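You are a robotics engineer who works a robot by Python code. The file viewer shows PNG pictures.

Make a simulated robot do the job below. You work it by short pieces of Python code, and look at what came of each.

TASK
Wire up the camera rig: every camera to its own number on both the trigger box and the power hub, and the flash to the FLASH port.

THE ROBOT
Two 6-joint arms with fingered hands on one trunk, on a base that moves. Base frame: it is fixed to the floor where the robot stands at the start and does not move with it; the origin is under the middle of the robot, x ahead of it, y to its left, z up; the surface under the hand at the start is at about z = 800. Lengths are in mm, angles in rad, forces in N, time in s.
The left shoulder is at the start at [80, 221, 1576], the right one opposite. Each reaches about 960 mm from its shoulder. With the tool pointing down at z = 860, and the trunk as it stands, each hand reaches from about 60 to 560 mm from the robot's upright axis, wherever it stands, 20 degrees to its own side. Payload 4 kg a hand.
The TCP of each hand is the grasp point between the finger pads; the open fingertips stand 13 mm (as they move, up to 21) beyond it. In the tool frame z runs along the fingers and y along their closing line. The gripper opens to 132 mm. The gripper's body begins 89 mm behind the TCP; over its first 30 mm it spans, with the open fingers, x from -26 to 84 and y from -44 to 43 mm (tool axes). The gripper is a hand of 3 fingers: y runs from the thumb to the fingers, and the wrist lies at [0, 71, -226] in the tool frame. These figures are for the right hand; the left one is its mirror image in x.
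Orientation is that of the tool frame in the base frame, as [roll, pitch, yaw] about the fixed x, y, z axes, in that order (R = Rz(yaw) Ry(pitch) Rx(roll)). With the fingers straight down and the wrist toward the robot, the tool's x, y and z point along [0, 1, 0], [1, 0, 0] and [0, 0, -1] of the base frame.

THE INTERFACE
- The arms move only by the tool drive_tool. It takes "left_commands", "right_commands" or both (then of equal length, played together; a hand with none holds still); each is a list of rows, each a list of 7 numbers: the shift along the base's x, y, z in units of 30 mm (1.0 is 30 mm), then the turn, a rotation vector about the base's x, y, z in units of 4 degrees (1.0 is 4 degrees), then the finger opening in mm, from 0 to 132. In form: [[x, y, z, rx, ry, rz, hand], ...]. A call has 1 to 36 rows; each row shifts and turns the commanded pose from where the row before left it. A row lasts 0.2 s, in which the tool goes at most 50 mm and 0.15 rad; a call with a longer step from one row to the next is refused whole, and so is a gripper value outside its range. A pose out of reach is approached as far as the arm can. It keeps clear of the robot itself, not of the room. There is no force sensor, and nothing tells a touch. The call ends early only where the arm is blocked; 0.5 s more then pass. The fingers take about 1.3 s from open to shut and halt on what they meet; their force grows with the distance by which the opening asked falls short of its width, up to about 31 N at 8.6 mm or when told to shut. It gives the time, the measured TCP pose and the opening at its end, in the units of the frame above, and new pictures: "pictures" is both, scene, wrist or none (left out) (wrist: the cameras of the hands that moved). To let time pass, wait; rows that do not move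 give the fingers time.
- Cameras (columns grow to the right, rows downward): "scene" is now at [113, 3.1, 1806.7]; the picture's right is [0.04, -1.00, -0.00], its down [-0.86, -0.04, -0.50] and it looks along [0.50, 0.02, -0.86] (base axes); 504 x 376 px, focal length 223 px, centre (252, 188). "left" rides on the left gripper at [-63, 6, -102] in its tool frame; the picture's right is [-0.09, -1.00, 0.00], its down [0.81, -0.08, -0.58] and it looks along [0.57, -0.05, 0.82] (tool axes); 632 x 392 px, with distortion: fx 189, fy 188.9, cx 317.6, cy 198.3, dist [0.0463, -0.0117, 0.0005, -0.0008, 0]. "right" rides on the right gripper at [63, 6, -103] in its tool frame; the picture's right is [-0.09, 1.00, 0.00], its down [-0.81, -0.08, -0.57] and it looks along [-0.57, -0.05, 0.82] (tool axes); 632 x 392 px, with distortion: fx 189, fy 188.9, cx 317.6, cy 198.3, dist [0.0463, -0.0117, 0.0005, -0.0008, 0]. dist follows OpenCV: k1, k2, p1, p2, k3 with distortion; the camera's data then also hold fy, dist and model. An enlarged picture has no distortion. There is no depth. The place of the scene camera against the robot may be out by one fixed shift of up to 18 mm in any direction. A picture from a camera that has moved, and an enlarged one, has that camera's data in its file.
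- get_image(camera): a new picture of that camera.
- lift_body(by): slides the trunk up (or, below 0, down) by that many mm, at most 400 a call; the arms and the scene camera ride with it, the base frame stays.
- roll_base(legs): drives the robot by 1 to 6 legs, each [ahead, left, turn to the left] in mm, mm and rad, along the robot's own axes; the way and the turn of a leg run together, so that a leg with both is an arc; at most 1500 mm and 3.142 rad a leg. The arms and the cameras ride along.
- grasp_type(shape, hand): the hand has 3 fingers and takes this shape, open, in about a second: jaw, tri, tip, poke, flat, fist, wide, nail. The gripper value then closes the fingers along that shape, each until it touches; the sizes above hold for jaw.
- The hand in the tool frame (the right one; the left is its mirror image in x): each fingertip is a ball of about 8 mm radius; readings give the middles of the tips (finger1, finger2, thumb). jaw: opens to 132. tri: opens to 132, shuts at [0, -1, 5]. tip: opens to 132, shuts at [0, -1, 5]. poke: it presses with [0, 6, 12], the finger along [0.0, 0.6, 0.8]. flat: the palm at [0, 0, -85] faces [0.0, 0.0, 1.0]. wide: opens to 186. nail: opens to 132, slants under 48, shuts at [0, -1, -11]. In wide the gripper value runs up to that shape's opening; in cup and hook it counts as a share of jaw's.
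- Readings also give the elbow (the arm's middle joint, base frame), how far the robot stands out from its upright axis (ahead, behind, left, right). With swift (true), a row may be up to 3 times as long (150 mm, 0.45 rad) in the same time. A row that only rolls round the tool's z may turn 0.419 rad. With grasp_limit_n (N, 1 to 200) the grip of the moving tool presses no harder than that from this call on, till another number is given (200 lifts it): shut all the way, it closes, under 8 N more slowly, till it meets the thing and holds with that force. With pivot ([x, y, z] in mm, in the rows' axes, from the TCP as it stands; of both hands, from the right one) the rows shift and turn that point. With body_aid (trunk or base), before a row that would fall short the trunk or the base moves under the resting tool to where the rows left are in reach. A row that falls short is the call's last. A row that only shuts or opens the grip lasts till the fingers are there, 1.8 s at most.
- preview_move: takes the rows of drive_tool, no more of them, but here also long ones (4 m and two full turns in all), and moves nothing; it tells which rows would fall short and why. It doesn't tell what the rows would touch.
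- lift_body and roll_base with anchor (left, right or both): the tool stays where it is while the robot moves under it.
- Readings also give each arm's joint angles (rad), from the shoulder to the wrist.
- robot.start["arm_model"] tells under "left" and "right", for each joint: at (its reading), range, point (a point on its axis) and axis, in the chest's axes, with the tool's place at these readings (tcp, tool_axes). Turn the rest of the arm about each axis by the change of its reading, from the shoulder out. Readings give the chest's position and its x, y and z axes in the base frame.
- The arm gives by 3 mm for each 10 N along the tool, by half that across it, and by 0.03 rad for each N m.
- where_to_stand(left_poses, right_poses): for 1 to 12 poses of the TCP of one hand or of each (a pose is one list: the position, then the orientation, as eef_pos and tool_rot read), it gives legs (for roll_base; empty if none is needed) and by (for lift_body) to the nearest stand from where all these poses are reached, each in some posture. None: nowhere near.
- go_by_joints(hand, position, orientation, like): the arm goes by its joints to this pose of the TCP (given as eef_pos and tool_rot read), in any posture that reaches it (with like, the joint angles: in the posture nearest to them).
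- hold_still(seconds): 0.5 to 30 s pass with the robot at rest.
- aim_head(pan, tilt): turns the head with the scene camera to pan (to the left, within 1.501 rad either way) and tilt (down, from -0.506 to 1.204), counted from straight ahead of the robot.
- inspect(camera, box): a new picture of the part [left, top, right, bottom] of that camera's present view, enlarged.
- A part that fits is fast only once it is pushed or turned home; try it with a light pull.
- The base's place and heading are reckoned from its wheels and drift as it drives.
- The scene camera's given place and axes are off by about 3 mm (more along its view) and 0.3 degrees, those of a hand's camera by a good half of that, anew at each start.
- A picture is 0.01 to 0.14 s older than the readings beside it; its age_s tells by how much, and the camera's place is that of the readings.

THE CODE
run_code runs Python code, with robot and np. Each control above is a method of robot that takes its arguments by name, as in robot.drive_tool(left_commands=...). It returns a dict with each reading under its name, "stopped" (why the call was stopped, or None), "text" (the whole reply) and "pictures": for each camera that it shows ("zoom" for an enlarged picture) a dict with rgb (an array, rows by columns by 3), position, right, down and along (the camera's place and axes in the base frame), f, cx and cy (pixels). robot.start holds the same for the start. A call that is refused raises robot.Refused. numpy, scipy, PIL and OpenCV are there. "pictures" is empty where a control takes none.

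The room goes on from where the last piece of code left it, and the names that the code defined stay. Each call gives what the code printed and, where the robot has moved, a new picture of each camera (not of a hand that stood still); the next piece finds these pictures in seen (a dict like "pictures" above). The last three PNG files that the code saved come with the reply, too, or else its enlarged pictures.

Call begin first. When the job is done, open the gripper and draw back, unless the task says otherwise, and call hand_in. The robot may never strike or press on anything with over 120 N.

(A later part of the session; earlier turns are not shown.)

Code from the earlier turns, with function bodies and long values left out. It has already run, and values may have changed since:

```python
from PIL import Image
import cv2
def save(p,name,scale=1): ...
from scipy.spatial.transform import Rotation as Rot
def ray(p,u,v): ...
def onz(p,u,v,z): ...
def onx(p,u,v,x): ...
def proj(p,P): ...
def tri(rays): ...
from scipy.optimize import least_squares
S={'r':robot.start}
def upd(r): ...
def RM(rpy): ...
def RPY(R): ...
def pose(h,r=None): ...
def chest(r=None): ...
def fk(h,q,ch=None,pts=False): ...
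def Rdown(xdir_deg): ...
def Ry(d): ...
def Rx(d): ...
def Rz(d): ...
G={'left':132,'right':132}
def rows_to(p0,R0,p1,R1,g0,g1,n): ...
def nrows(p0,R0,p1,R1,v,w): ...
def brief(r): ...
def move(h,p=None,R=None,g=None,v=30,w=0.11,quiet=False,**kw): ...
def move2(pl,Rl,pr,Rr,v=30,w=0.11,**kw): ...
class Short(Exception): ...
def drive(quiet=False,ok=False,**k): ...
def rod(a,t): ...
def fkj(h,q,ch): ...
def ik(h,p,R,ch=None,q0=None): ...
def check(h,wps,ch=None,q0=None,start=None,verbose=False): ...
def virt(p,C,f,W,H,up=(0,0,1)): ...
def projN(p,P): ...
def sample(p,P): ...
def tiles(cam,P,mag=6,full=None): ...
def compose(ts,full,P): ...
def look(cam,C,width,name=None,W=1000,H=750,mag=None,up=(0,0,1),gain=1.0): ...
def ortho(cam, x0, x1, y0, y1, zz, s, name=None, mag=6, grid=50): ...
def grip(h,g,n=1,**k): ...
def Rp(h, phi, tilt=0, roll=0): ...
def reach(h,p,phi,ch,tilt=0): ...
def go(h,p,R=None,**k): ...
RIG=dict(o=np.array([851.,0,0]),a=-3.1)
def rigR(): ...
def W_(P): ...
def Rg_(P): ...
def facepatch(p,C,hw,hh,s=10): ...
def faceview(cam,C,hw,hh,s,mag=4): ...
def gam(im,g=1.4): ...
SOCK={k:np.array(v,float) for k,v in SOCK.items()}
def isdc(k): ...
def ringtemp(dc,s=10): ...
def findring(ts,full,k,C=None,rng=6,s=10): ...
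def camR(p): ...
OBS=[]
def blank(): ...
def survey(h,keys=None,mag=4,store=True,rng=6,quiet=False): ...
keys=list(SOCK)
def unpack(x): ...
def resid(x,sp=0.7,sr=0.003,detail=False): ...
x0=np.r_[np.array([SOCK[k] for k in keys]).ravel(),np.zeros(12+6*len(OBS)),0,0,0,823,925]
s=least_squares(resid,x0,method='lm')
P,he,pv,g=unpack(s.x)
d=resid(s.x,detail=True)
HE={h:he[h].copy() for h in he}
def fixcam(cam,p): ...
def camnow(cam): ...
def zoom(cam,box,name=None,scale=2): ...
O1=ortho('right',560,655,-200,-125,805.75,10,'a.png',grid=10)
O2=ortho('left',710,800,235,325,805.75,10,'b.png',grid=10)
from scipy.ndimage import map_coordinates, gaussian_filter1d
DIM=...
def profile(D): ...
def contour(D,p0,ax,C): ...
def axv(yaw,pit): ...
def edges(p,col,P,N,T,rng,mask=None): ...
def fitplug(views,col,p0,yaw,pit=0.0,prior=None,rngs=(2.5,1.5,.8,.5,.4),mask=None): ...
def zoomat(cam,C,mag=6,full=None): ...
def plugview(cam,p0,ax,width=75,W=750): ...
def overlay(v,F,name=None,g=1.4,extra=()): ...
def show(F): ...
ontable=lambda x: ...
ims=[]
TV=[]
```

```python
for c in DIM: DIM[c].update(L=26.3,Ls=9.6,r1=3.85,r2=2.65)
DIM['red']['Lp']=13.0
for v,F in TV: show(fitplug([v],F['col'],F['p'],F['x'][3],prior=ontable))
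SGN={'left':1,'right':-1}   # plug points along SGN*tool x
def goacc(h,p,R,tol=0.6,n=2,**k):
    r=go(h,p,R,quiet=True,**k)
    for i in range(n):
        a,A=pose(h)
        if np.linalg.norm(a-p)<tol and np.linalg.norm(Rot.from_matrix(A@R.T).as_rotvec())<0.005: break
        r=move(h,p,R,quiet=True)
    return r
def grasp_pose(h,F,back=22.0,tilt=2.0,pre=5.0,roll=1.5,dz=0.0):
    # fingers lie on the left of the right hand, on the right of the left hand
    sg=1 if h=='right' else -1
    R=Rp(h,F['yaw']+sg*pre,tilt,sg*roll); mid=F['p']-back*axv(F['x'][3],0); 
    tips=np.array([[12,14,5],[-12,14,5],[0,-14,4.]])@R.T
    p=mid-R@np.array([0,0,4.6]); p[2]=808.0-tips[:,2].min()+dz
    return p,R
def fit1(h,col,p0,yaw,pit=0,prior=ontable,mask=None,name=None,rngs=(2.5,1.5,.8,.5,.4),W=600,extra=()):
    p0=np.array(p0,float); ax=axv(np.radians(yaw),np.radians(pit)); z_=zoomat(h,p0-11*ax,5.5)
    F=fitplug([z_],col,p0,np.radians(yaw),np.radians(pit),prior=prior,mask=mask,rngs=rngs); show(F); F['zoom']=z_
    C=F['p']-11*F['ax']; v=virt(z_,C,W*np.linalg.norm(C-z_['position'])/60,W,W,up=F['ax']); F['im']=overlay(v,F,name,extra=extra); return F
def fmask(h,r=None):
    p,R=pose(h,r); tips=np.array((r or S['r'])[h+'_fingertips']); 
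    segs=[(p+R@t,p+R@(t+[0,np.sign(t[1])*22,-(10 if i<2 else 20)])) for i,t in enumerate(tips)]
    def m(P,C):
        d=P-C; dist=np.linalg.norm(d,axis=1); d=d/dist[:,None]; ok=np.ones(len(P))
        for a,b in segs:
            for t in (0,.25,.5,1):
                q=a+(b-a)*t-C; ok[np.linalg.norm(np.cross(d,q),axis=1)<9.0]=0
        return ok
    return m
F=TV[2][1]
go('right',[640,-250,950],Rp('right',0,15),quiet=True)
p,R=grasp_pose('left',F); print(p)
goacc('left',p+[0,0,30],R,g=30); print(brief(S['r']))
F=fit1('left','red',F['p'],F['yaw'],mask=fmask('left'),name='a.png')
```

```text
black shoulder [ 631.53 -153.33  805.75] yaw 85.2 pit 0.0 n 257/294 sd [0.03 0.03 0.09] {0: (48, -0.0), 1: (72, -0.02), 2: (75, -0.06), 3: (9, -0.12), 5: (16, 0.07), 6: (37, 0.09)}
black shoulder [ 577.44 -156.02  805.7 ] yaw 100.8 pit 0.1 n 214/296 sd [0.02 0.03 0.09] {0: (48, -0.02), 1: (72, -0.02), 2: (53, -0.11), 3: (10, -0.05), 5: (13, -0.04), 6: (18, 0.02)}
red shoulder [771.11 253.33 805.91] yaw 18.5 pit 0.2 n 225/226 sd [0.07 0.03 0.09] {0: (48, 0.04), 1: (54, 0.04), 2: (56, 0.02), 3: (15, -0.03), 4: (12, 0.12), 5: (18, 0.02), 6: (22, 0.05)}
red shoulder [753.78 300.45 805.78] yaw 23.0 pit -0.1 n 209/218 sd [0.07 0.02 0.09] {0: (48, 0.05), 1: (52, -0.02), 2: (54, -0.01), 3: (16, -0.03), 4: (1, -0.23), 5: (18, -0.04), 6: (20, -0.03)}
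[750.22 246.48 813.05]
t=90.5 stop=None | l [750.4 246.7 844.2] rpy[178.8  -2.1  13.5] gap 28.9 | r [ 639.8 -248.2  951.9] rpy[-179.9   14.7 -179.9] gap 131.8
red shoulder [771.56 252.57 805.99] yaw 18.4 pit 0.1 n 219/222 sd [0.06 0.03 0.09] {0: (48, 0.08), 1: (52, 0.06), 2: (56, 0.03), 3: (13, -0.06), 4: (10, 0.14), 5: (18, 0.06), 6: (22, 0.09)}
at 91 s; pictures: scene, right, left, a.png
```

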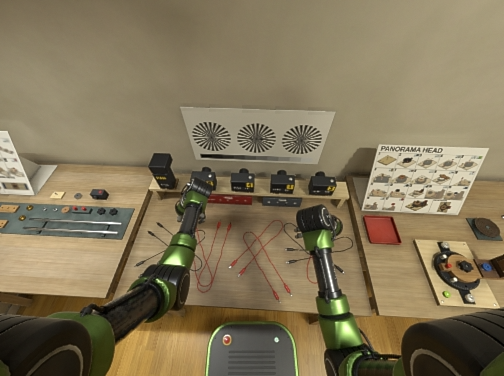

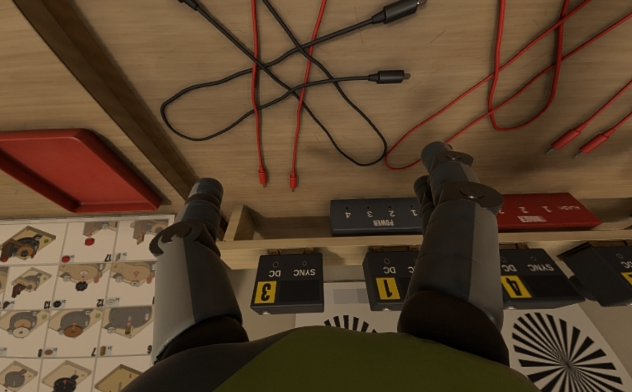

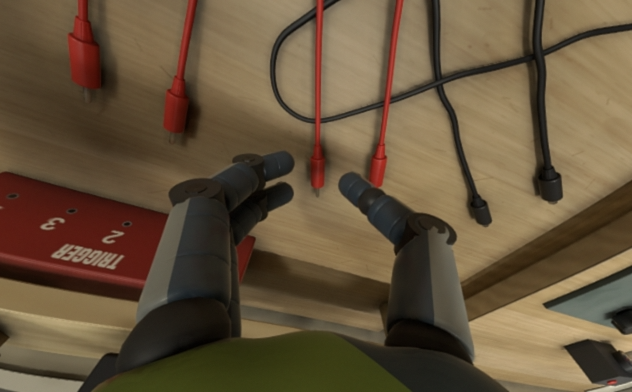

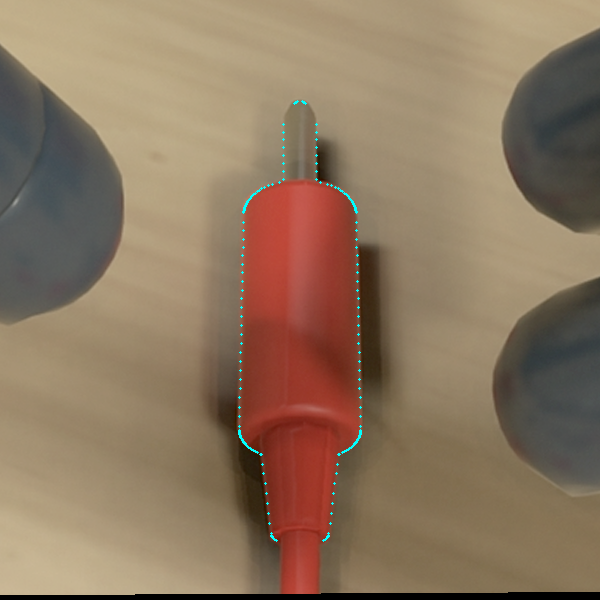

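```python
def intool(h,F,r=None):
    p,R=pose(h,r); return R.T@(F['p']-p),R.T@F['ax']
def rel(h,d=(0,0,0),rv=(0,0,0),n=1,g=None,**k):
    if g is not None: G[h]=g
    row=[*(np.array(d,float)/30/n),*(np.array(rv,float)/4/n),G[h]]
    return drive(**{h+'_commands':[[float(a) for a in row]]*n},**{'quiet':True,**k})
p,R=grasp_pose('left',F)
goacc('left',p+[0,0,4],R,v=10); print(brief(S['r']))
free=lambda x: np.array([x[4]/0.003])
for i in range(3):
    F2=fit1('left','red',F['p'],F['yaw'],mask=fmask('left'),prior=free,name='a.png',rngs=(1.5,.8,.5,.4)); print(pose('left')[0],intool('left',F2),S['r']['left_fingertips'])
    if i<2: rel('left',[0,0,-2])
```

```text
t=92.6 stop=None | l [750.4 244.  816.5] rpy[178.7  -2.   13.4] gap 28.9 | r [ 639.8 -248.2  952. ] rpy[-179.9   14.7 -179.9] gap 131.8
red shoulder [771.47 253.55 807.26] yaw 18.5 pit -0.1 n 200/202 sd [0.11 0.04 0.16] {0: (48, 0.03), 1: (46, -0.0), 2: (52, -0.04), 3: (12, -0.07), 4: (6, -0.02), 5: (16, 0.01), 6: (20, 0.04)}
[750.4 244.  816.5] (array([22.38, -4.63,  9.92]), array([ 1.  , -0.09,  0.03])) [[-12.0, 22.8, 4.9], [12.2, 23.8, 4.1], [-0.1, -24.4, 3.3]]
red shoulder [771.5  254.26 806.72] yaw 18.5 pit -0.1 n 198/202 sd [0.11 0.04 0.15] {0: (48, 0.03), 1: (46, -0.01), 2: (52, -0.04), 3: (10, -0.08), 4: (6, -0.01), 5: (16, 0.01), 6: (20, 0.04)}
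[751.1 245.1 814.9] (array([21.7 , -4.38,  8.78]), array([ 1.  , -0.09,  0.03])) [[-12.0, 22.8, 4.9], [12.2, 23.8, 4.1], [-0.1, -24.4, 3.3]]
red shoulder [770.76 253.84 806.85] yaw 18.5 pit -0.1 n 199/202 sd [0.11 0.04 0.15] {0: (48, 0.03), 1: (46, -0.01), 2: (52, -0.04), 3: (11, -0.07), 4: (6, -0.02), 5: (16, 0.01), 6: (20, 0.04)}
[751.  245.3 814.4] (array([20.91, -3.86,  8.24]), array([ 1.  , -0.09,  0.04])) [[-12.0, 22.8, 4.9], [12.2, 23.8, 4.1], [-0.1, -24.4, 3.3]]
at 94 s; pictures: scene, left, a.png
```

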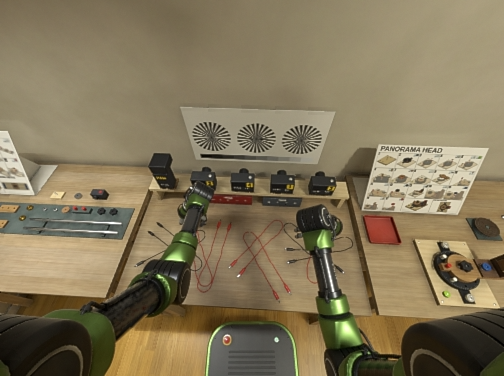

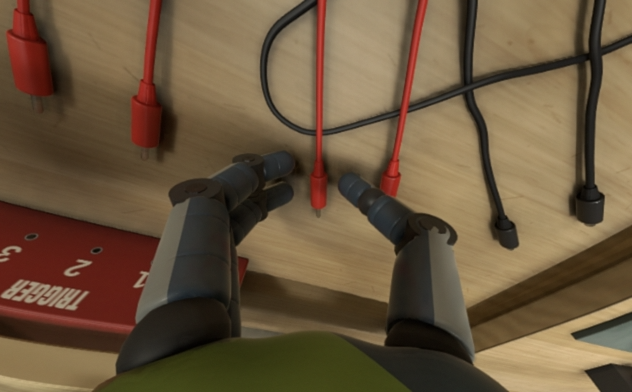

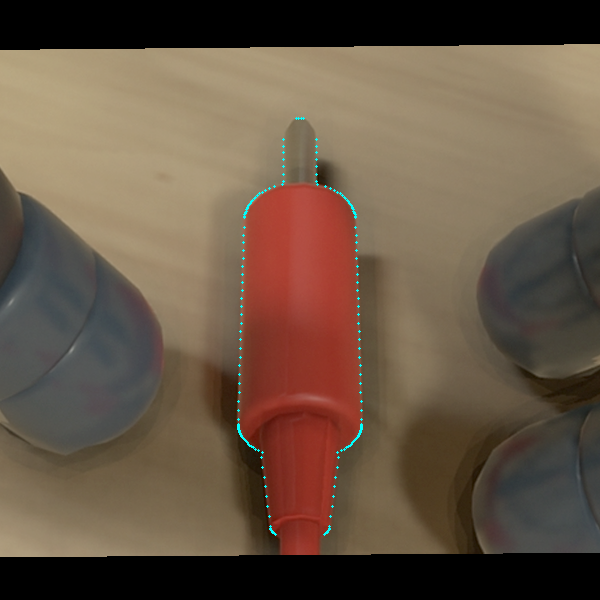

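```python
rel('left',[-0.3,1.5,0.5])
r=grip('left',14,1); r=grip('left',0,2); print(brief(r),r['left_fingertips'])
loose=lambda x: np.array([0.0])
Fa=fit1('left','red',F2['p'],F2['yaw'],mask=fmask('left'),prior=loose); print(intool('left',Fa))
a,ax=intool('left',Fa)
rel('left',[0,0,24],n=4); r=S['r']; print(brief(r),r['left_fingertips'])
def inhand(h,col,a,ax,prior=loose,**k):
    p,R=pose(h); v=R@ax; F=fit1(h,col,p+R@a,np.degrees(np.arctan2(v[1],v[0])),np.degrees(np.arcsin(v[2])),mask=fmask(h),prior=prior,**k)
    F['a'],F['axt']=intool(h,F); print('  in tool',F['a'],'axis',np.round(F['axt'],3).tolist(),'tip',F['a']+F['axt']*DIM[col]['Lp']); return F
Fb=inhand('left','red',a,ax)
upd(robot.hold_still(seconds=3))
Fc=inhand('left','red',Fb['a'],Fb['axt'])
Image.fromarray(np.hstack([Fa['im'],Fc['im']])).save('a.png')
```

```text
t=96.4 stop=None | l [751.1 245.7 814.4] rpy[178.3  -2.3  13.5] gap 11.1 | r [ 639.6 -248.9  951.6] rpy[-179.9   14.7 -179.8] gap 131.8 [[-12.1, 10.8, 5.2], [12.0, 11.8, 3.4], [0.5, -10.3, 3.8]]
red shoulder [772.6  251.33 806.78] yaw 17.1 pit -0.3 n 102/198 sd [0.26 0.08 0.29] {0: (16, 0.03), 1: (37, -0.0), 2: (11, -0.07), 3: (14, -0.06), 4: (6, 0.04), 5: (8, 0.02), 6: (10, 0.01)}
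(array([21.9 , -0.72,  8.49]), array([ 1.  , -0.06,  0.04]))
t=98.0 stop=None | l [750.5 247.  836.6] rpy[178.4  -2.2  13.5] gap 0.0 | r [ 639.6 -248.7  951.6] rpy[-179.9   14.7 -179.8] gap 131.8 [[-11.6, 3.2, 3.1], [11.9, 3.0, 3.9], [0.4, -2.7, 1.7]]
red shoulder [771.98 252.65 828.93] yaw 17.1 pit -0.4 n 0/198 sd [10. 10. 10.] {}
  in tool [21.9  -0.72  8.49] axis [0.997, -0.064, 0.043] tip [34.86 -1.56  9.05]
red shoulder [773.06 259.31 829.41] yaw -34.9 pit -20.2 n 4/202 sd [6.58 3.61 7.44] {4: (3, -0.02), 5: (1, 0.0)}
  in tool [24.35 -7.08  7.93] axis [0.61, 0.692, 0.387] tip [32.27  1.91 12.97]
at 101 s; pictures: scene, left, a.png
```

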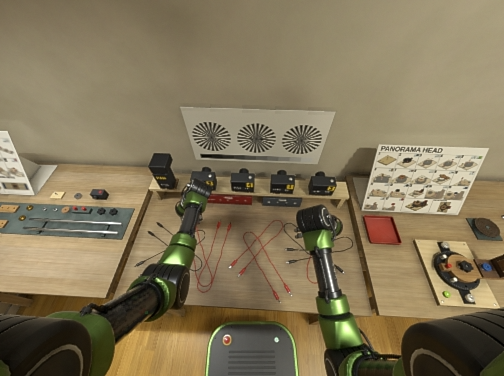

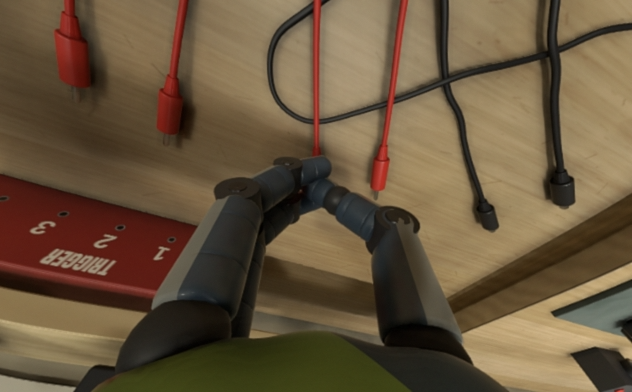

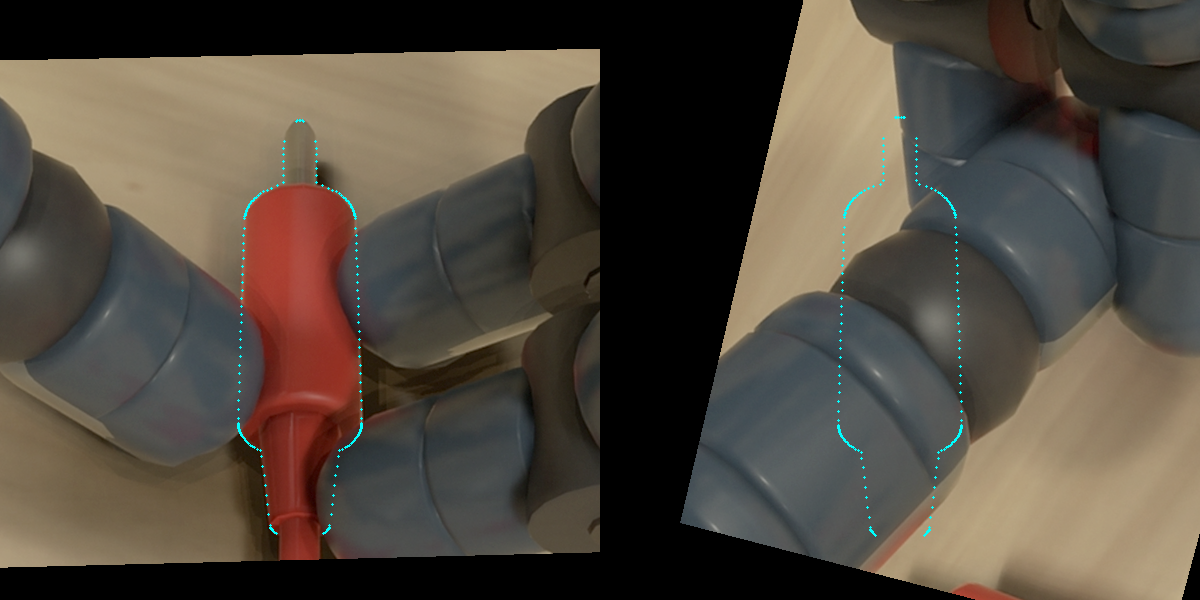

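```python
rel('left',[0,0,30],n=2)
r=upd(robot.grasp_type(shape='nail',hand='left')); print(r['left_finger_gap'],r['left_fingertips'])
r=grip('left',24,2); print(r['left_finger_gap'],r['left_fingertips'])
F=fit1('left','red',[772,252.5,806.5],17,mask=fmask('left'))
p,R=pose('left')
v=look('left',p+R@[0,0,-10],150,W=1200,H=600,mag=4,up=R[:,0],gain=1.4)
Image.fromarray(np.hstack([F['im'],v['rgb']])).save('a.png')
```

```text
130.7 [[-10.8, 65.1, 7.8], [12.6, 65.2, 8.9], [-0.2, -66.4, 7.2]]
23.4 [[-11.6, 20.0, -9.9], [12.9, 19.3, -10.9], [0.6, -19.9, -12.2]]
red shoulder [772.55 254.28 805.96] yaw 19.2 pit 0.1 n 232/234 sd [0.05 0.03 0.09] {0: (48, 0.05), 1: (56, 0.04), 2: (60, 0.02), 3: (14, -0.07), 4: (12, 0.19), 5: (18, 0.06), 6: (24, 0.1)}
at 105 s; pictures: scene, left, a.png
```

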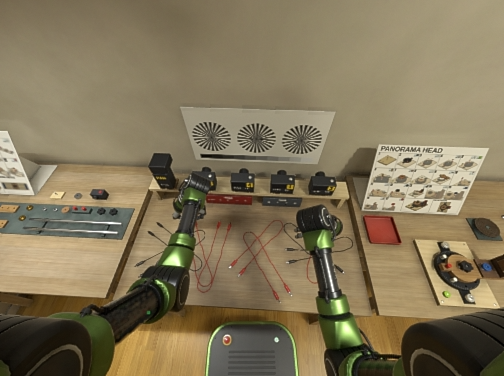

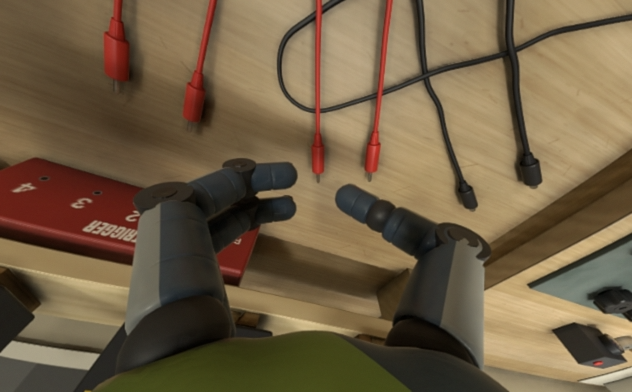

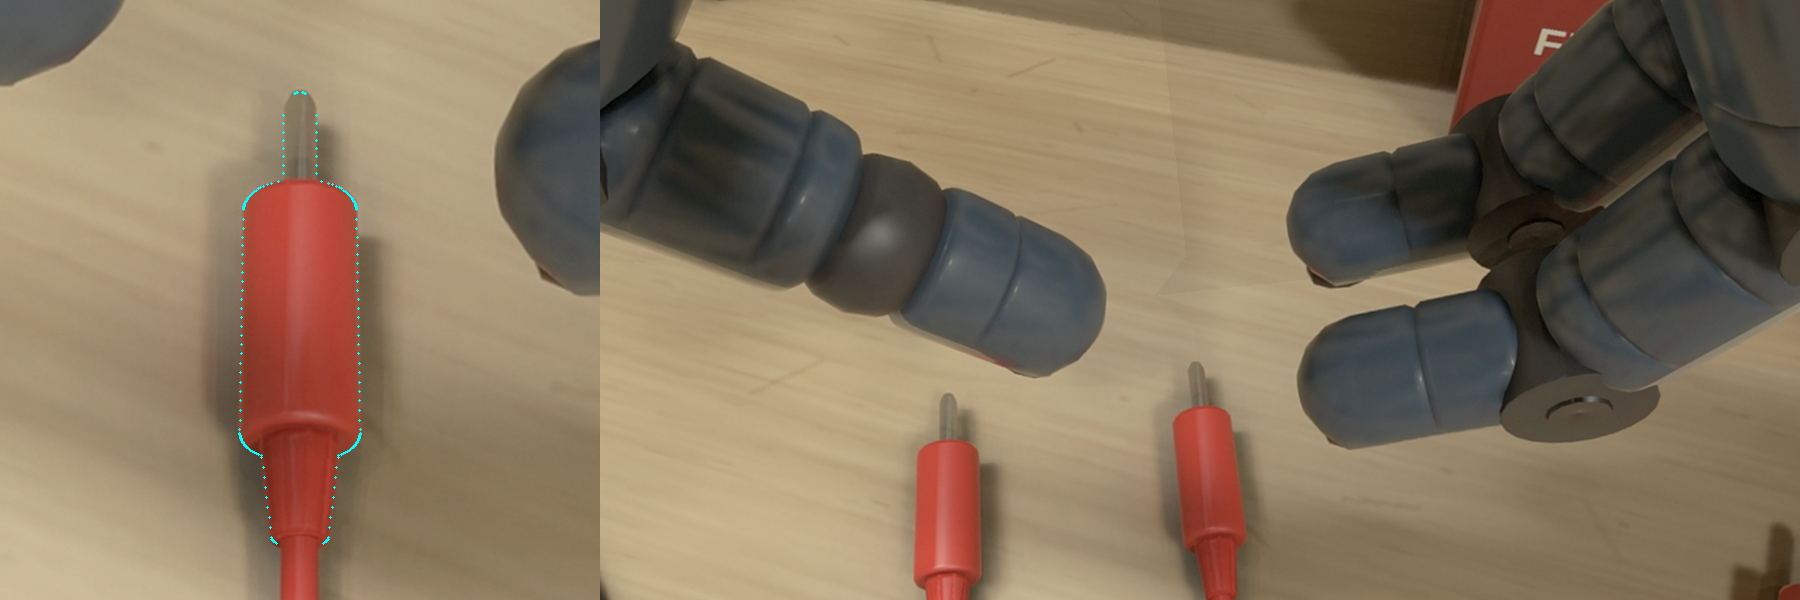

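```python
def grasp_pose(h,F,back=22.0,tilt=1.0,pre=4.0,roll=2.0,zt=801.0):
    sg=1 if h=='right' else -1
    R=Rp(h,F['yaw']+sg*pre,tilt,sg*roll); mid=F['p']-back*axv(F['x'][3],0); mid[2]=zt+8.3
    return mid-R@np.array([0,0,-11.2]),R
p,R=grasp_pose('left',F); print(p)
goacc('left',p+[0,0,15],R,v=15); goacc('left',p+[0,0,4],R,v=6); print(brief(S['r']))
for i in range(4):
    F2=fit1('left','red',F['p'],F['yaw'],mask=fmask('left'),prior=free,name='a.png',rngs=(2.5,1.5,.8,.5,.4)); print(pose('left')[0],intool('left',F2),S['r']['left_fingertips'])
    if i<3: rel('left',[0,0,-1.7])
```

```text
[752.06 246.73 798.11]
t=110.0 stop=None | l [751.8 246.7 801.2] rpy[177.8  -0.4  15.3] gap 23.4 | r [ 639.7 -248.7  951.5] rpy[-179.9   14.7 -179.8] gap 131.8
red shoulder [771.07 254.18 807.27] yaw 19.2 pit -0.1 n 167/196 sd [0.11 0.04 0.15] {0: (48, 0.03), 1: (44, -0.0), 2: (50, -0.02), 3: (6, -0.21), 4: (4, -0.05), 5: (15, 0.06)}
[751.8 246.7 801.2] (array([20.6 , -1.91, -6.  ]), array([ 1.  , -0.07,  0.01])) [[-11.6, 20.0, -9.9], [12.9, 19.3, -10.9], [0.0, -20.6, -11.6]]
red shoulder [771.13 253.83 807.5 ] yaw 19.1 pit -0.1 n 165/194 sd [0.11 0.04 0.15] {0: (48, 0.03), 1: (42, 0.0), 2: (50, -0.02), 3: (7, -0.18), 4: (4, -0.04), 5: (14, 0.04)}
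[751.9 245.7 801.2] (array([20.74, -2.53, -6.26]), array([ 1.  , -0.07,  0.01])) [[-11.6, 20.0, -9.9], [12.9, 19.3, -10.9], [0.0, -20.6, -11.6]]
red shoulder [770.77 253.72 805.85] yaw 19.1 pit -0.1 n 163/192 sd [0.11 0.04 0.15] {0: (48, 0.03), 1: (42, -0.0), 2: (50, -0.02), 3: (7, -0.19), 4: (4, -0.05), 5: (12, 0.04)}
[751.8 247.6 799.1] (array([19.96, -0.65, -6.64]), array([ 1.  , -0.07,  0.01])) [[-11.6, 20.0, -9.9], [12.9, 19.3, -10.9], [-0.5, -20.1, -12.1]]
red shoulder [771.66 253.66 806.46] yaw 19.1 pit -0.1 n 164/192 sd [0.11 0.04 0.14] {0: (48, 0.02), 1: (42, 0.0), 2: (50, -0.02), 3: (6, -0.25), 4: (4, -0.03), 5: (14, 0.04)}
[752.2 247.5 798.7] (array([20.45, -0.51, -7.64]), array([ 1.  , -0.07,  0.01])) [[-11.6, 20.0, -9.9], [12.9, 19.3, -10.9], [0.1, -21.5, -13.0]]
at 112 s; pictures: scene, left, a.png
```

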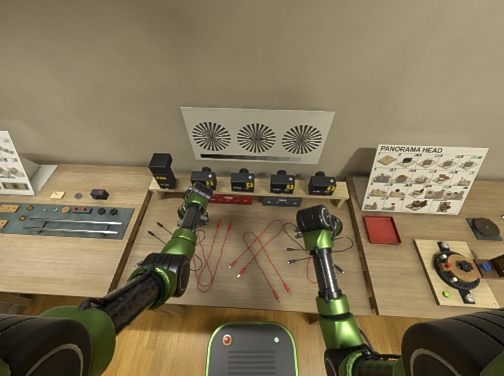

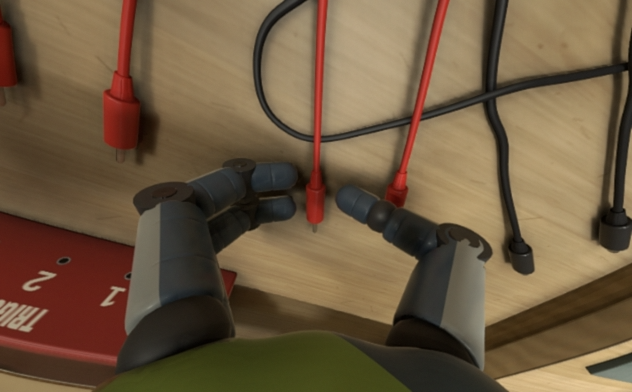

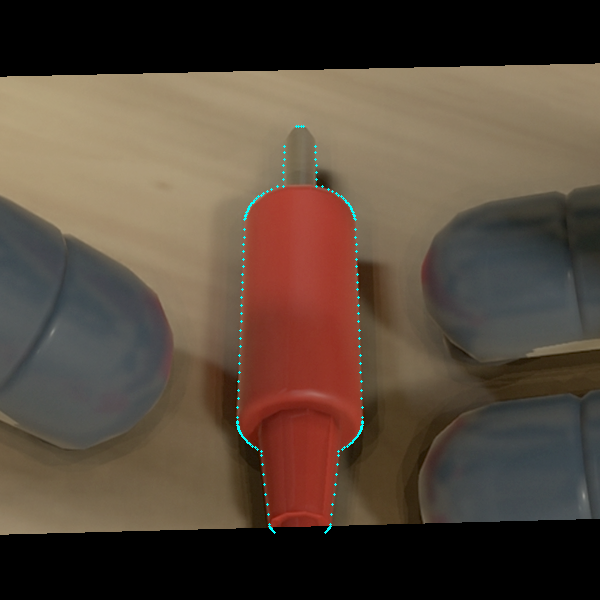

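```python
def fmask(h,r=None):
    p,R=pose(h,r); tips=np.array((r or S['r'])[h+'_fingertips']); 
    segs=[(p+R@t,p+R@(t+[0,np.sign(t[1])*22,-(2 if i<2 else 12)])) for i,t in enumerate(tips)]
    def m(P,C):
        d=P-C; dist=np.linalg.norm(d,axis=1); d=d/dist[:,None]; ok=np.ones(len(P))
        for a,b in segs:
            for t in (0,.25,.5,1):
                q=a+(b-a)*t-C; ok[np.linalg.norm(np.cross(d,q),axis=1)<8.7]=0
        return ok
    return m
r=grip('left',0,1,grasp_limit_n=5); r=grip('left',0,3); print(brief(r),r['left_fingertips'])
Fa=fit1('left','red',F2['p'],F2['yaw'],mask=fmask('left'),prior=loose); print(intool('left',Fa))
a,ax=intool('left',Fa)
rel('left',[0,0,24],n=3); r=S['r']; print(brief(r),r['left_fingertips'])
Fb=inhand('left','red',a,ax)
Image.fromarray(np.hstack([Fa['im'],Fb['im']])).save('a.png')
```

```text
t=113.9 stop=None | l [753. 248. 799.] rpy[177.7  -0.5  15.3] gap 5.5 | r [ 639.5 -248.8  951.6] rpy[-179.8   14.6 -179.7] gap 131.8 [[-11.8, 8.8, -10.4], [11.6, 10.6, -9.8], [0.6, -12.0, -12.5]]
red shoulder [771.81 255.17 805.89] yaw 19.1 pit -0.3 n 90/192 sd [0.25 0.09 0.27] {0: (11, 0.02), 1: (34, 0.01), 2: (25, -0.02), 3: (6, -0.21), 4: (4, 0.02), 5: (8, 0.08), 6: (2, 0.07)}
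(array([20.08, -1.68, -6.8 ]), array([ 1.  , -0.07,  0.01]))
t=115.0 stop=None | l [751.7 246.5 821.7] rpy[177.7  -0.3  15.3] gap 5.0 | r [ 639.6 -248.8  951.6] rpy[-179.8   14.6 -179.7] gap 131.8 [[-12.3, 9.6, -10.0], [11.6, 10.6, -9.8], [0.7, -11.9, -12.1]]
red shoulder [770.23 254.06 826.91] yaw 19.5 pit 0.0 n 95/196 sd [0.25 0.09 0.27] {0: (11, 0.02), 1: (34, 0.01), 2: (25, -0.01), 3: (14, -0.08), 4: (4, 0.0), 5: (7, 0.08)}
  in tool [19.9  -2.2  -5.18] axis [0.997, -0.074, 0.003] tip [32.86 -3.16 -5.15]
at 115 s; pictures: scene, left, a.png
```

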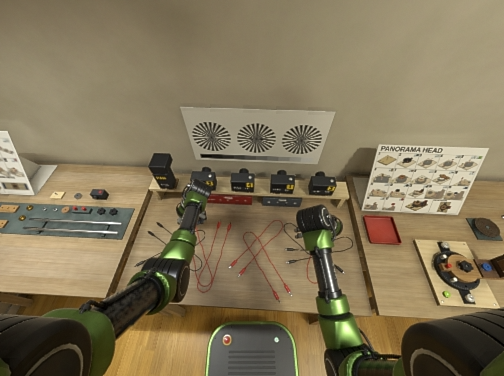

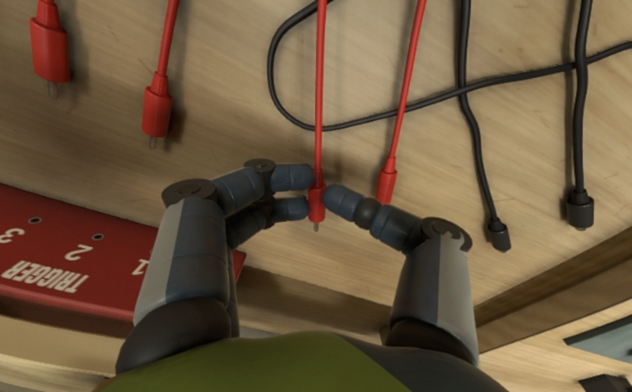

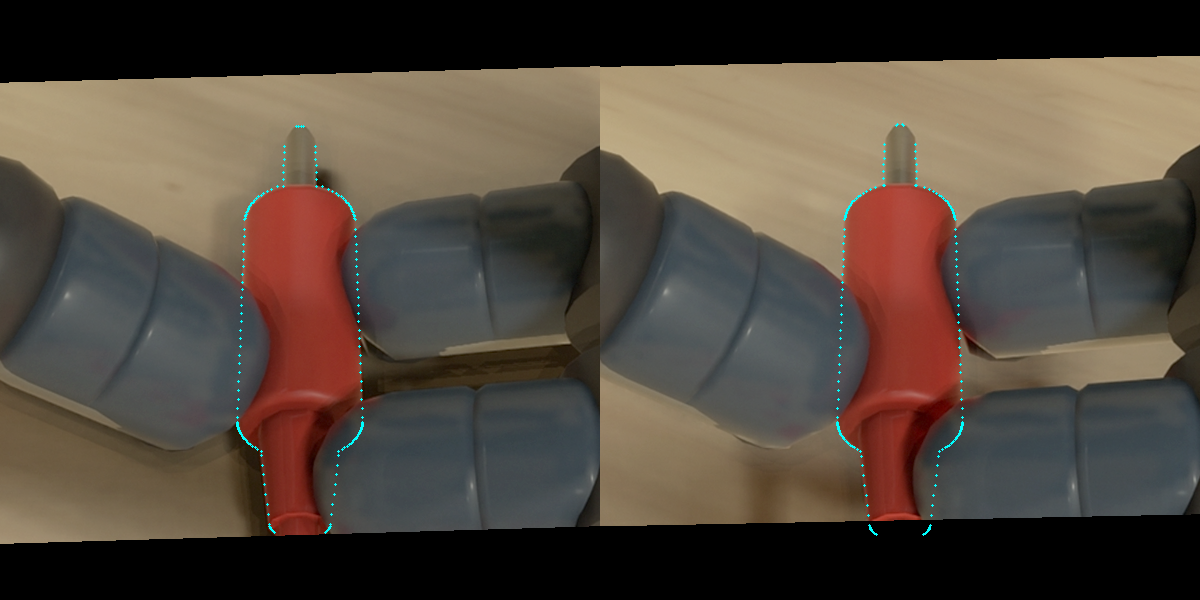

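```python
rel('left',[0,0,-16],n=2)
Fb=inhand('left','red',Fb['a'],Fb['axt'])
ims=[]
for f in (8,12):
    r=grip('left',0,5,grasp_limit_n=f); print(f,r['left_finger_gap'],r['left_fingertips'])
    Fb=inhand('left','red',Fb['a'],Fb['axt']); ims.append(Fb['im'])
upd(robot.hold_still(seconds=4)); Fb=inhand('left','red',Fb['a'],Fb['axt'])
Image.fromarray(np.hstack(ims)).save('a.png')
```

```text
red shoulder [770.09 254.1  812.52] yaw 19.5 pit -0.5 n 107/192 sd [0.24 0.08 0.26] {0: (12, 0.02), 1: (39, 0.01), 2: (25, -0.02), 3: (10, -0.13), 4: (4, 0.0), 5: (8, 0.06), 6: (9, 0.02)}
  in tool [19.09 -2.22 -8.51] axis [0.997, -0.073, 0.012] tip [32.06 -3.17 -8.35]
8 4.4 [[-11.4, 9.2, -9.9], [11.7, 9.8, -9.7], [0.7, -11.9, -12.1]]
red shoulder [770.05 253.87 812.4 ] yaw 19.3 pit -0.4 n 89/192 sd [0.25 0.09 0.27] {0: (11, 0.01), 1: (34, 0.01), 2: (25, -0.01), 3: (7, -0.14), 4: (4, 0.02), 5: (8, 0.1)}
  in tool [19.29 -1.94 -8.47] axis [0.997, -0.071, 0.01] tip [32.25 -2.87 -8.33]
12 4.4 [[-12.1, 8.6, -10.8], [11.7, 9.8, -9.7], [-0.2, -11.1, -12.9]]
red shoulder [770.1  254.03 813.78] yaw 19.5 pit 3.5 n 104/206 sd [0.23 0.08 0.25] {0: (11, 0.01), 1: (42, 0.01), 2: (27, -0.01), 3: (11, -0.13), 4: (6, 0.02), 5: (7, 0.12)}
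  in tool [19.38 -2.03 -9.95] axis [0.996, -0.07, -0.058] tip [ 32.33  -2.94 -10.7 ]
red shoulder [770.15 254.04 813.8 ] yaw 19.4 pit 3.6 n 108/208 sd [0.24 0.08 0.26] {0: (11, 0.02), 1: (43, 0.01), 2: (26, -0.02), 3: (14, -0.12), 4: (6, 0.03), 5: (8, 0.1)}
  in tool [19.43 -2.02 -9.98] axis [0.996, -0.069, -0.06] tip [ 32.38  -2.92 -10.75]
at 122 s; pictures: scene, left, a.png
```

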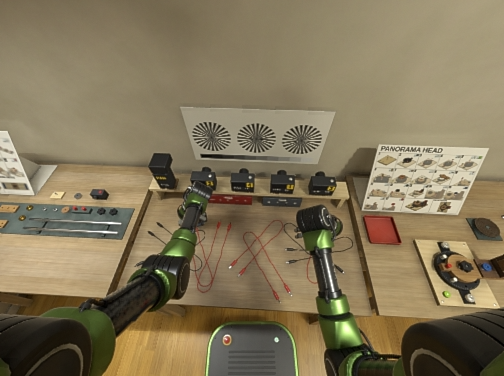

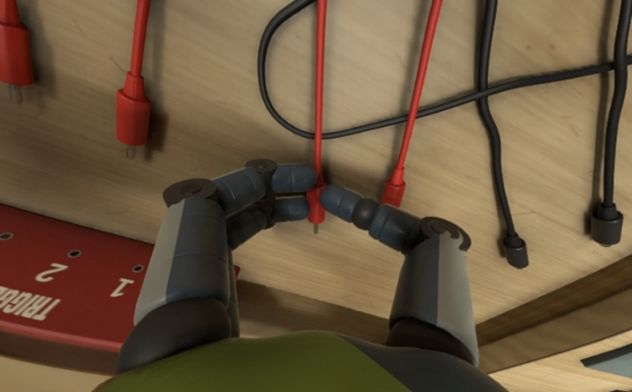

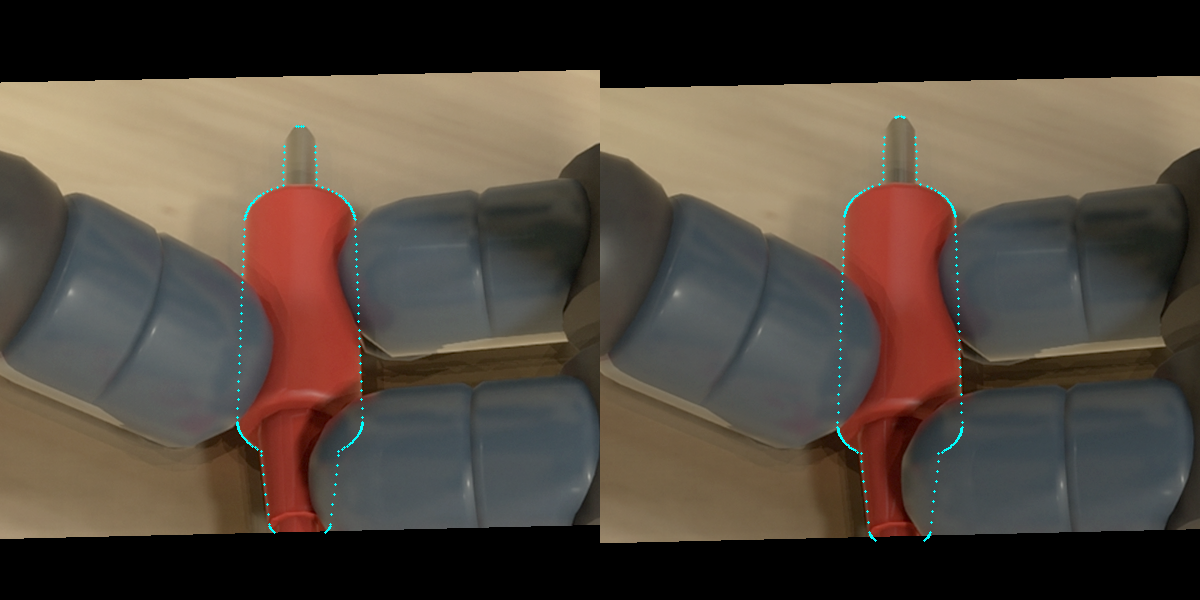

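```python
MT={}
for h in ('left','right'):
    c=fixcam(h,robot.start['pictures'][h]); p,R=pose(h,robot.start); MT[h]=(R.T@(c['position']-p),R.T@camR(c)); print(h,MT[h][0])
def toolof(h,c):
    R=camR(c)@MT[h][1].T; return np.array(c['position'])-R@MT[h][0],R
def intool(h,F):
    p,R=toolof(h,F['zoom']); return R.T@(F['p']-p),R.T@F['ax']
def maskfor(h,c):
    p,R=toolof(h,c); tips=np.array(S['r'][h+'_fingertips'])
    segs=[(p+R@t,p+R@(t+[0,np.sign(t[1])*22,-(2 if i<2 else 12)])) for i,t in enumerate(tips)]
    def m(P,C):
        d=P-C; dist=np.linalg.norm(d,axis=1); d=d/dist[:,None]; ok=np.ones(len(P))
        for a,b in segs:
            for t in (0,.25,.5,1):
                q=a+(b-a)*t-C; ok[np.linalg.norm(np.cross(d,q),axis=1)<8.7]=0
        return ok
    return m
def fit1(h,col,p0,yaw,pit=0,prior=ontable,name=None,rngs=(2.5,1.5,.8,.5,.4),W=500,extra=(),full=None,mag=4.8,quiet=False,**_):
    p0=np.array(p0,float); ax=axv(np.radians(yaw),np.radians(pit)); z_=zoomat(h,p0-13*ax,mag,full)
    F=fitplug([z_],col,p0,np.radians(yaw),np.radians(pit),prior=prior,mask=maskfor(h,z_),rngs=rngs); F['zoom']=z_
    if not quiet: show(F)
    C=F['p']-11*F['ax']; v=virt(z_,C,W*np.linalg.norm(C-z_['position'])/60,W,W,up=F['ax']); F['v']=v; F['im']=overlay(v,F,name,extra=extra); F['a'],F['axt']=intool(h,F); return F
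def inhand(h,col,a,ax,prior=loose,**k):
    full=camnow(h); p,R=toolof(h,full); v=R@ax
    F=fit1(h,col,p+R@a,np.degrees(np.arctan2(v[1],v[0])),np.degrees(np.arcsin(v[2])),prior=prior,full=full,quiet=True,**k)
    print('  in tool',F['a'],'yaw %.1f dip %.1f'%(np.degrees(np.arcsin(F['axt'][1])),np.degrees(np.arcsin(F['axt'][2]))),'tip',F['a']+F['axt']*DIM[col]['Lp'],'n',F['n'],'| world',F['p'],'%.1f %.1f'%(F['yaw'],F['pit'])); return F
Fb=inhand('left','red',Fb['a'],Fb['axt']); print(pose('left')[0],toolof('left',Fb['zoom'])[0])
rel('left',[0,0,-4.5],n=2); grip('left',24,2); rel('left',[0,0,15],n=2)
F=fit1('left','red',[770,254,806.3],19.4)
p,R=grasp_pose('left',F,back=22.5,tilt=6); print(p)
goacc('left',p+[0,0,12],R,v=15); print(brief(S['r']))
F=fit1('left','red',F['p'],F['yaw'],name='a.png'); print(pose('left')[0],toolof('left',F['zoom'])[0],F['a'])
```

```text
left [ -63.88    4.52 -104.95]
right [  65.61    6.01 -105.04]
  in tool [20.46 -2.59 -8.97] yaw -3.9 dip -3.5 tip [33.4  -3.48 -9.76] n 120 | world [770.21 254.06 813.71] 19.3 3.7
[752.1 246.6 803.8] [751.31 245.84 804.73]
red shoulder [769.77 254.55 805.93] yaw 21.0 pit 0.1 n 206/210 sd [0.06 0.03 0.08] {0: (48, 0.05), 1: (48, 0.03), 2: (54, -0.0), 3: (10, -0.09), 4: (6, 0.05), 5: (18, 0.05), 6: (22, 0.08)}
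[750.01 246.44 798.17]
t=126.7 stop=None | l [748.1 246.7 810. ] rpy[178.   -5.9  17.1] gap 24.7 | r [ 639.6 -248.7  951.6] rpy[-179.8   14.6 -179.7] gap 131.8
red shoulder [770.64 256.03 805.95] yaw 20.9 pit 0.1 n 180/180 sd [0.08 0.04 0.08] {0: (48, 0.05), 1: (40, 0.04), 2: (46, 0.01), 3: (12, -0.06), 4: (2, 0.07), 5: (16, 0.07), 6: (16, 0.09)}
[748.1 246.7 810. ] [747.63 247.25 810.77] [23.94 -1.93  7.25]
at 127 s; pictures: scene, left, a.png
```

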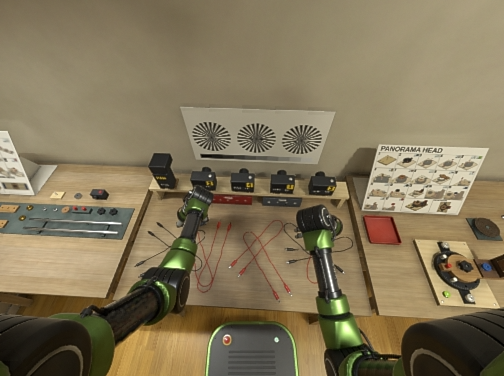

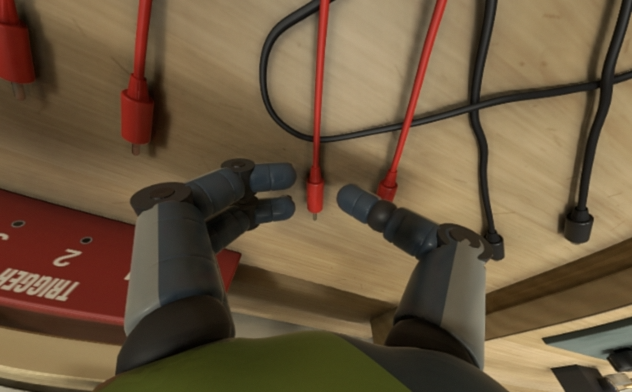

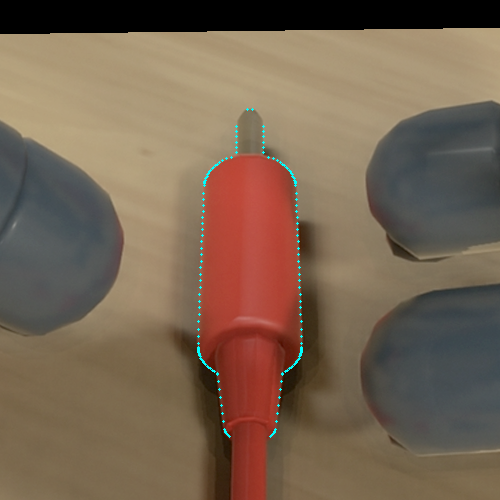

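```python
for h,sx in (('left',-1),('right',1)):
    al=np.array([-63.*sx,-6,90.3]); al/=np.linalg.norm(al); rt=np.array([-6.,63*sx,0]); rt/=np.linalg.norm(rt); Rn=np.c_[rt,np.cross(al,rt),al]
    R1=Rn@Rot.from_rotvec(HE[h][3:]).as_matrix(); print(np.degrees(Rot.from_matrix(R1@MT[h][1].T).as_rotvec()))
    MT[h]=(np.array([63.*sx,6,-102.5])+Rn@HE[h][:3],R1); print(MT[h][0])
def meas():
    F_=fit1('left','red',F['p'],F['yaw'],prior=free,quiet=True); return -pose('left')[1]@F_['a']
m0=meas()
for d in ([0,0,0],[0,0,0],[1,0,0],[1,0,0],[0,1,0],[0,-0.5,0],[0,0,-1],[0,0,-1],[-2,0,0]):
    p0=pose('left')[0]; rel('left',d); m=meas(); print(d,'true',m-m0,'read',pose('left')[0]-p0,S['r']['time_s']); m0=m
upd(robot.hold_still(seconds=1)); print('hold',meas()-m0)
blank()
```

```text
[-0.03 -0.15 -0.07]
[ -63.88    5.77 -104.11]
[-0.09  0.19  0.22]
[  64.8     5.86 -105.61]
[0, 0, 0] true [0.17 0.23 0.05] read [0.2 0.2 0. ] 126.9
[0, 0, 0] true [-0.02  0.01  0.11] read [-0.1  0.   0.1] 127.2
[1, 0, 0] true [ 0.85 -0.06  0.22] read [1.8 0.2 2. ] 127.8
[1, 0, 0] true [ 0.98 -0.01  0.22] read [ 0.6 -0.3  0.2] 128.3
[0, 1, 0] true [ 0.12  0.69 -0.76] read [ 0.2  1.3 -2. ] 128.8
[0, -0.5, 0] true [ 1.02 -0.7   0.07] read [ 0.8 -1.9  1.1] 129.5
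[0, 0, -1] true [-0.29  0.14 -0.48] read [ 0.4  0.3 -2.2] 130.1
[0, 0, -1] true [ 0.14 -0.08 -0.07] read [ 0.1 -0.1  0. ] 130.3
[-2, 0, 0] true [-1.72 -0.02 -0.55] read [-2.2  0.6  0.3] 130.9
hold [-0.33 -0.06  0.07]
at 132 s; pictures: scene, z.png
```

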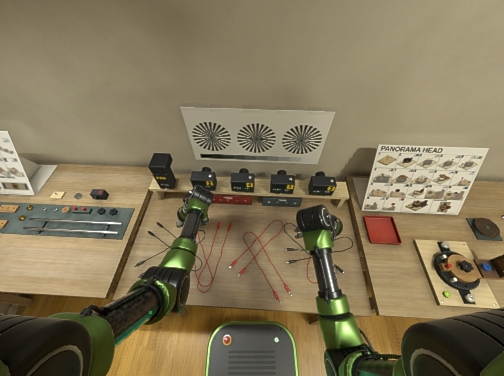

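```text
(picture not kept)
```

```python
def rel(h,d=(0,0,0),rv=(0,0,0),n=1,g=None,rest=4,**k):
    if g is not None: G[h]=g
    row=[float(a) for a in [*(np.array(d,float)/30/n),*(np.array(rv,float)/4/n),G[h]]]
    return drive(**{h+'_commands':[row]*n+[[0,0,0,0,0,0,float(G[h])]]*rest},**{'quiet':True,**k})
rel('left',[0,0,6]); m0=meas(); tot=np.zeros(3); m00=m0
for d in ([0,0,0],[1,0,0],[1,0,0],[0,1,0],[0,-0.5,0],[0,-0.5,0],[0,0,-1],[0,0,-1],[0,0,0.5],[0,0,0.5],[-2,0,0],[-5,0,0],[5,0,0]):
    p0=pose('left')[0]; rel('left',d); m=meas(); tot+=d; print(d,'true',m-m0,'cum err',m-m00-tot,'read',pose('left')[0]-p0,round(S['r']['time_s'],1)); m0=m
blank()
```

```text
[0, 0, 0] true [0.08 0.01 0.02] cum err [0.08 0.01 0.02] read [0.1 0.  0.1] 134.1
[1, 0, 0] true [ 0.92 -0.07  0.27] cum err [-0.   -0.06  0.3 ] read [ 1.  -0.2  1.9] 135.2
[1, 0, 0] true [ 0.93  0.96 -0.77] cum err [-0.07  0.9  -0.47] read [ 2.7  1.7 -1.2] 136.3
[0, 1, 0] true [-0.16  0.96  0.24] cum err [-0.23  0.86 -0.23] read [-0.6  0.2  0.3] 137.4
[0, -0.5, 0] true [ 0.05 -0.01 -0.01] cum err [-0.18  1.35 -0.24] read [0.  0.  0.1] 138.5
[0, -0.5, 0] true [-1.03 -1.    0.18] cum err [-1.21  0.85 -0.06] read [-1.5  0.  -0.6] 139.6
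[0, 0, -1] true [-0.05 -0.04 -1.69] cum err [-1.26  0.81 -0.75] read [ 0.6 -1.1 -2. ] 140.7
[0, 0, -1] true [ 0.97 -0.04 -0.76] cum err [-0.28  0.77 -0.51] read [-0.1  0.5 -1. ] 141.8
[0, 0, 0.5] true [-0.03  0.01 -0.04] cum err [-0.32  0.78 -1.05] read [0. 0. 0.] 142.9
[0, 0, 0.5] true [-0.  0.  0.] cum err [-0.32  0.79 -1.55] read [0. 0. 0.] 144.0
[-2, 0, 0] true [-1.29 -0.01  0.38] cum err [ 0.39  0.77 -1.17] read [-1.8  0.4  1.8] 145.1
[-5, 0, 0] true [-5.13 -1.06  0.32] cum err [ 0.26 -0.29 -0.85] read [-5.3 -3.1  0.2] 146.2
[5, 0, 0] true [4.3  1.18 0.32] cum err [-0.44  0.89 -0.53] read [ 4.6  1.8 -0.5] 147.3
at 147 s; pictures: scene, left, z.png
```

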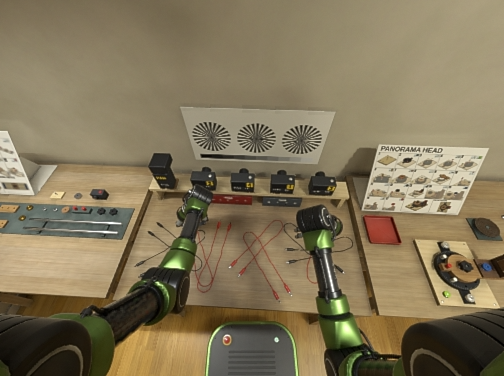

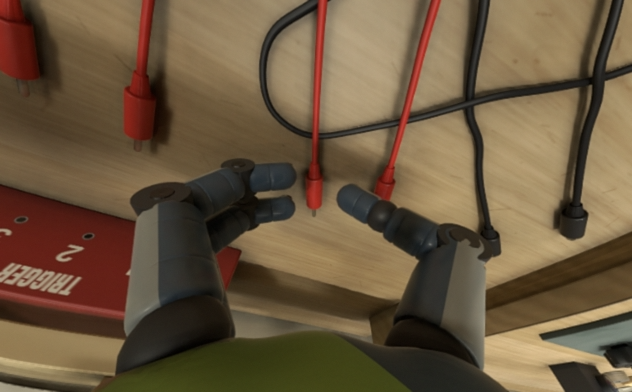

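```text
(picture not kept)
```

```python
DIM['red'].update(R=5.85,L=26.5,Lp=13.1,Ls=9.7,r1=3.92,r2=2.72,rp=1.72)
def steer(h,F,p,R,**k):
    a,A=toolof(h,F['zoom']); return rel(h,p-a,np.degrees(Rot.from_matrix(R@A.T).as_rotvec()),**k)
def grasp_pose(h,F,back=22.5,tilt=6.0,pre=4.0,roll=2.0,zc=-7.0):
    sg=1 if h=='right' else -1
    R=Rp(h,F['yaw']+sg*pre,tilt,sg*roll); mid=F['p']-back*axv(F['x'][3],0)
    return mid-R@np.array([0,-0.5,zc]),R
F=fit1('left','red',F['p'],F['yaw'],prior=free)
p,R=grasp_pose('left',F); steer('left',F,p+[0,0,4],R,n=3)
F=fit1('left','red',F['p'],F['yaw'],prior=free); print(F['a'])
p,R=grasp_pose('left',F); steer('left',F,p,R,n=2)
F=fit1('left','red',F['p'],F['yaw'],prior=free); print(F['a'],S['r']['left_fingertips'])
r=grip('left',0,1,grasp_limit_n=5); r=grip('left',0,3); print(brief(r),r['left_fingertips'])
Fa=inhand('left','red',F['a'],F['axt'])
rel('left',[0,0,16],n=2); print(S['r']['left_fingertips'])
Fb=inhand('left','red',Fa['a'],Fa['axt'])
Image.fromarray(np.hstack([Fa['im'],Fb['im']])).save('a.png')
```

```text
red shoulder [771.88 254.73 805.74] yaw 20.9 pit -0.0 n 188/188 sd [0.13 0.05 0.15] {0: (50, 0.02), 1: (42, 0.0), 2: (46, -0.02), 3: (12, -0.06), 4: (4, 0.02), 5: (16, 0.02), 6: (18, 0.02)}
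red shoulder [770.83 255.7  805.3 ] yaw 21.0 pit -0.1 n 177/178 sd [0.13 0.05 0.14] {0: (50, 0.02), 1: (38, -0.0), 2: (44, -0.02), 3: (11, -0.05), 4: (2, 0.02), 5: (16, 0.0), 6: (16, 0.01)}
[22.02 -2.13  0.05]
red shoulder [771.55 255.09 806.46] yaw 21.0 pit -0.1 n 175/176 sd [0.13 0.05 0.14] {0: (50, 0.02), 1: (38, -0.0), 2: (44, -0.02), 3: (11, -0.07), 5: (16, 0.0), 6: (16, 0.02)}
[21.23 -2.02 -3.44] [[-11.8, 19.3, -10.9], [11.9, 19.4, -11.2], [0.3, -20.8, -12.5]]
t=152.2 stop=None | l [752.2 245.6 798.6] rpy[178.2  -6.   16.6] gap 5.4 | r [ 639.6 -248.8  951.6] rpy[-179.8   14.6 -179.7] gap 131.8 [[-12.2, 10.6, -11.5], [12.4, 11.2, -10.8], [0.2, -12.3, -12.8]]
  in tool [20.86 -1.   -3.74] yaw -4.0 dip 5.8 tip [33.86 -1.91 -2.41] n 90 | world [770.83 253.99 804.98] 20.2 0.0
[[-12.2, 10.6, -11.5], [11.9, 10.6, -10.2], [0.2, -12.3, -12.8]]
  in tool [20.24 -1.16 -2.21] yaw -4.3 dip 9.0 tip [33.14 -2.13 -0.16] n 80 | world [768.96 251.51 818.03] 20.5 -3.3
at 154 s; pictures: scene, left, a.png
```

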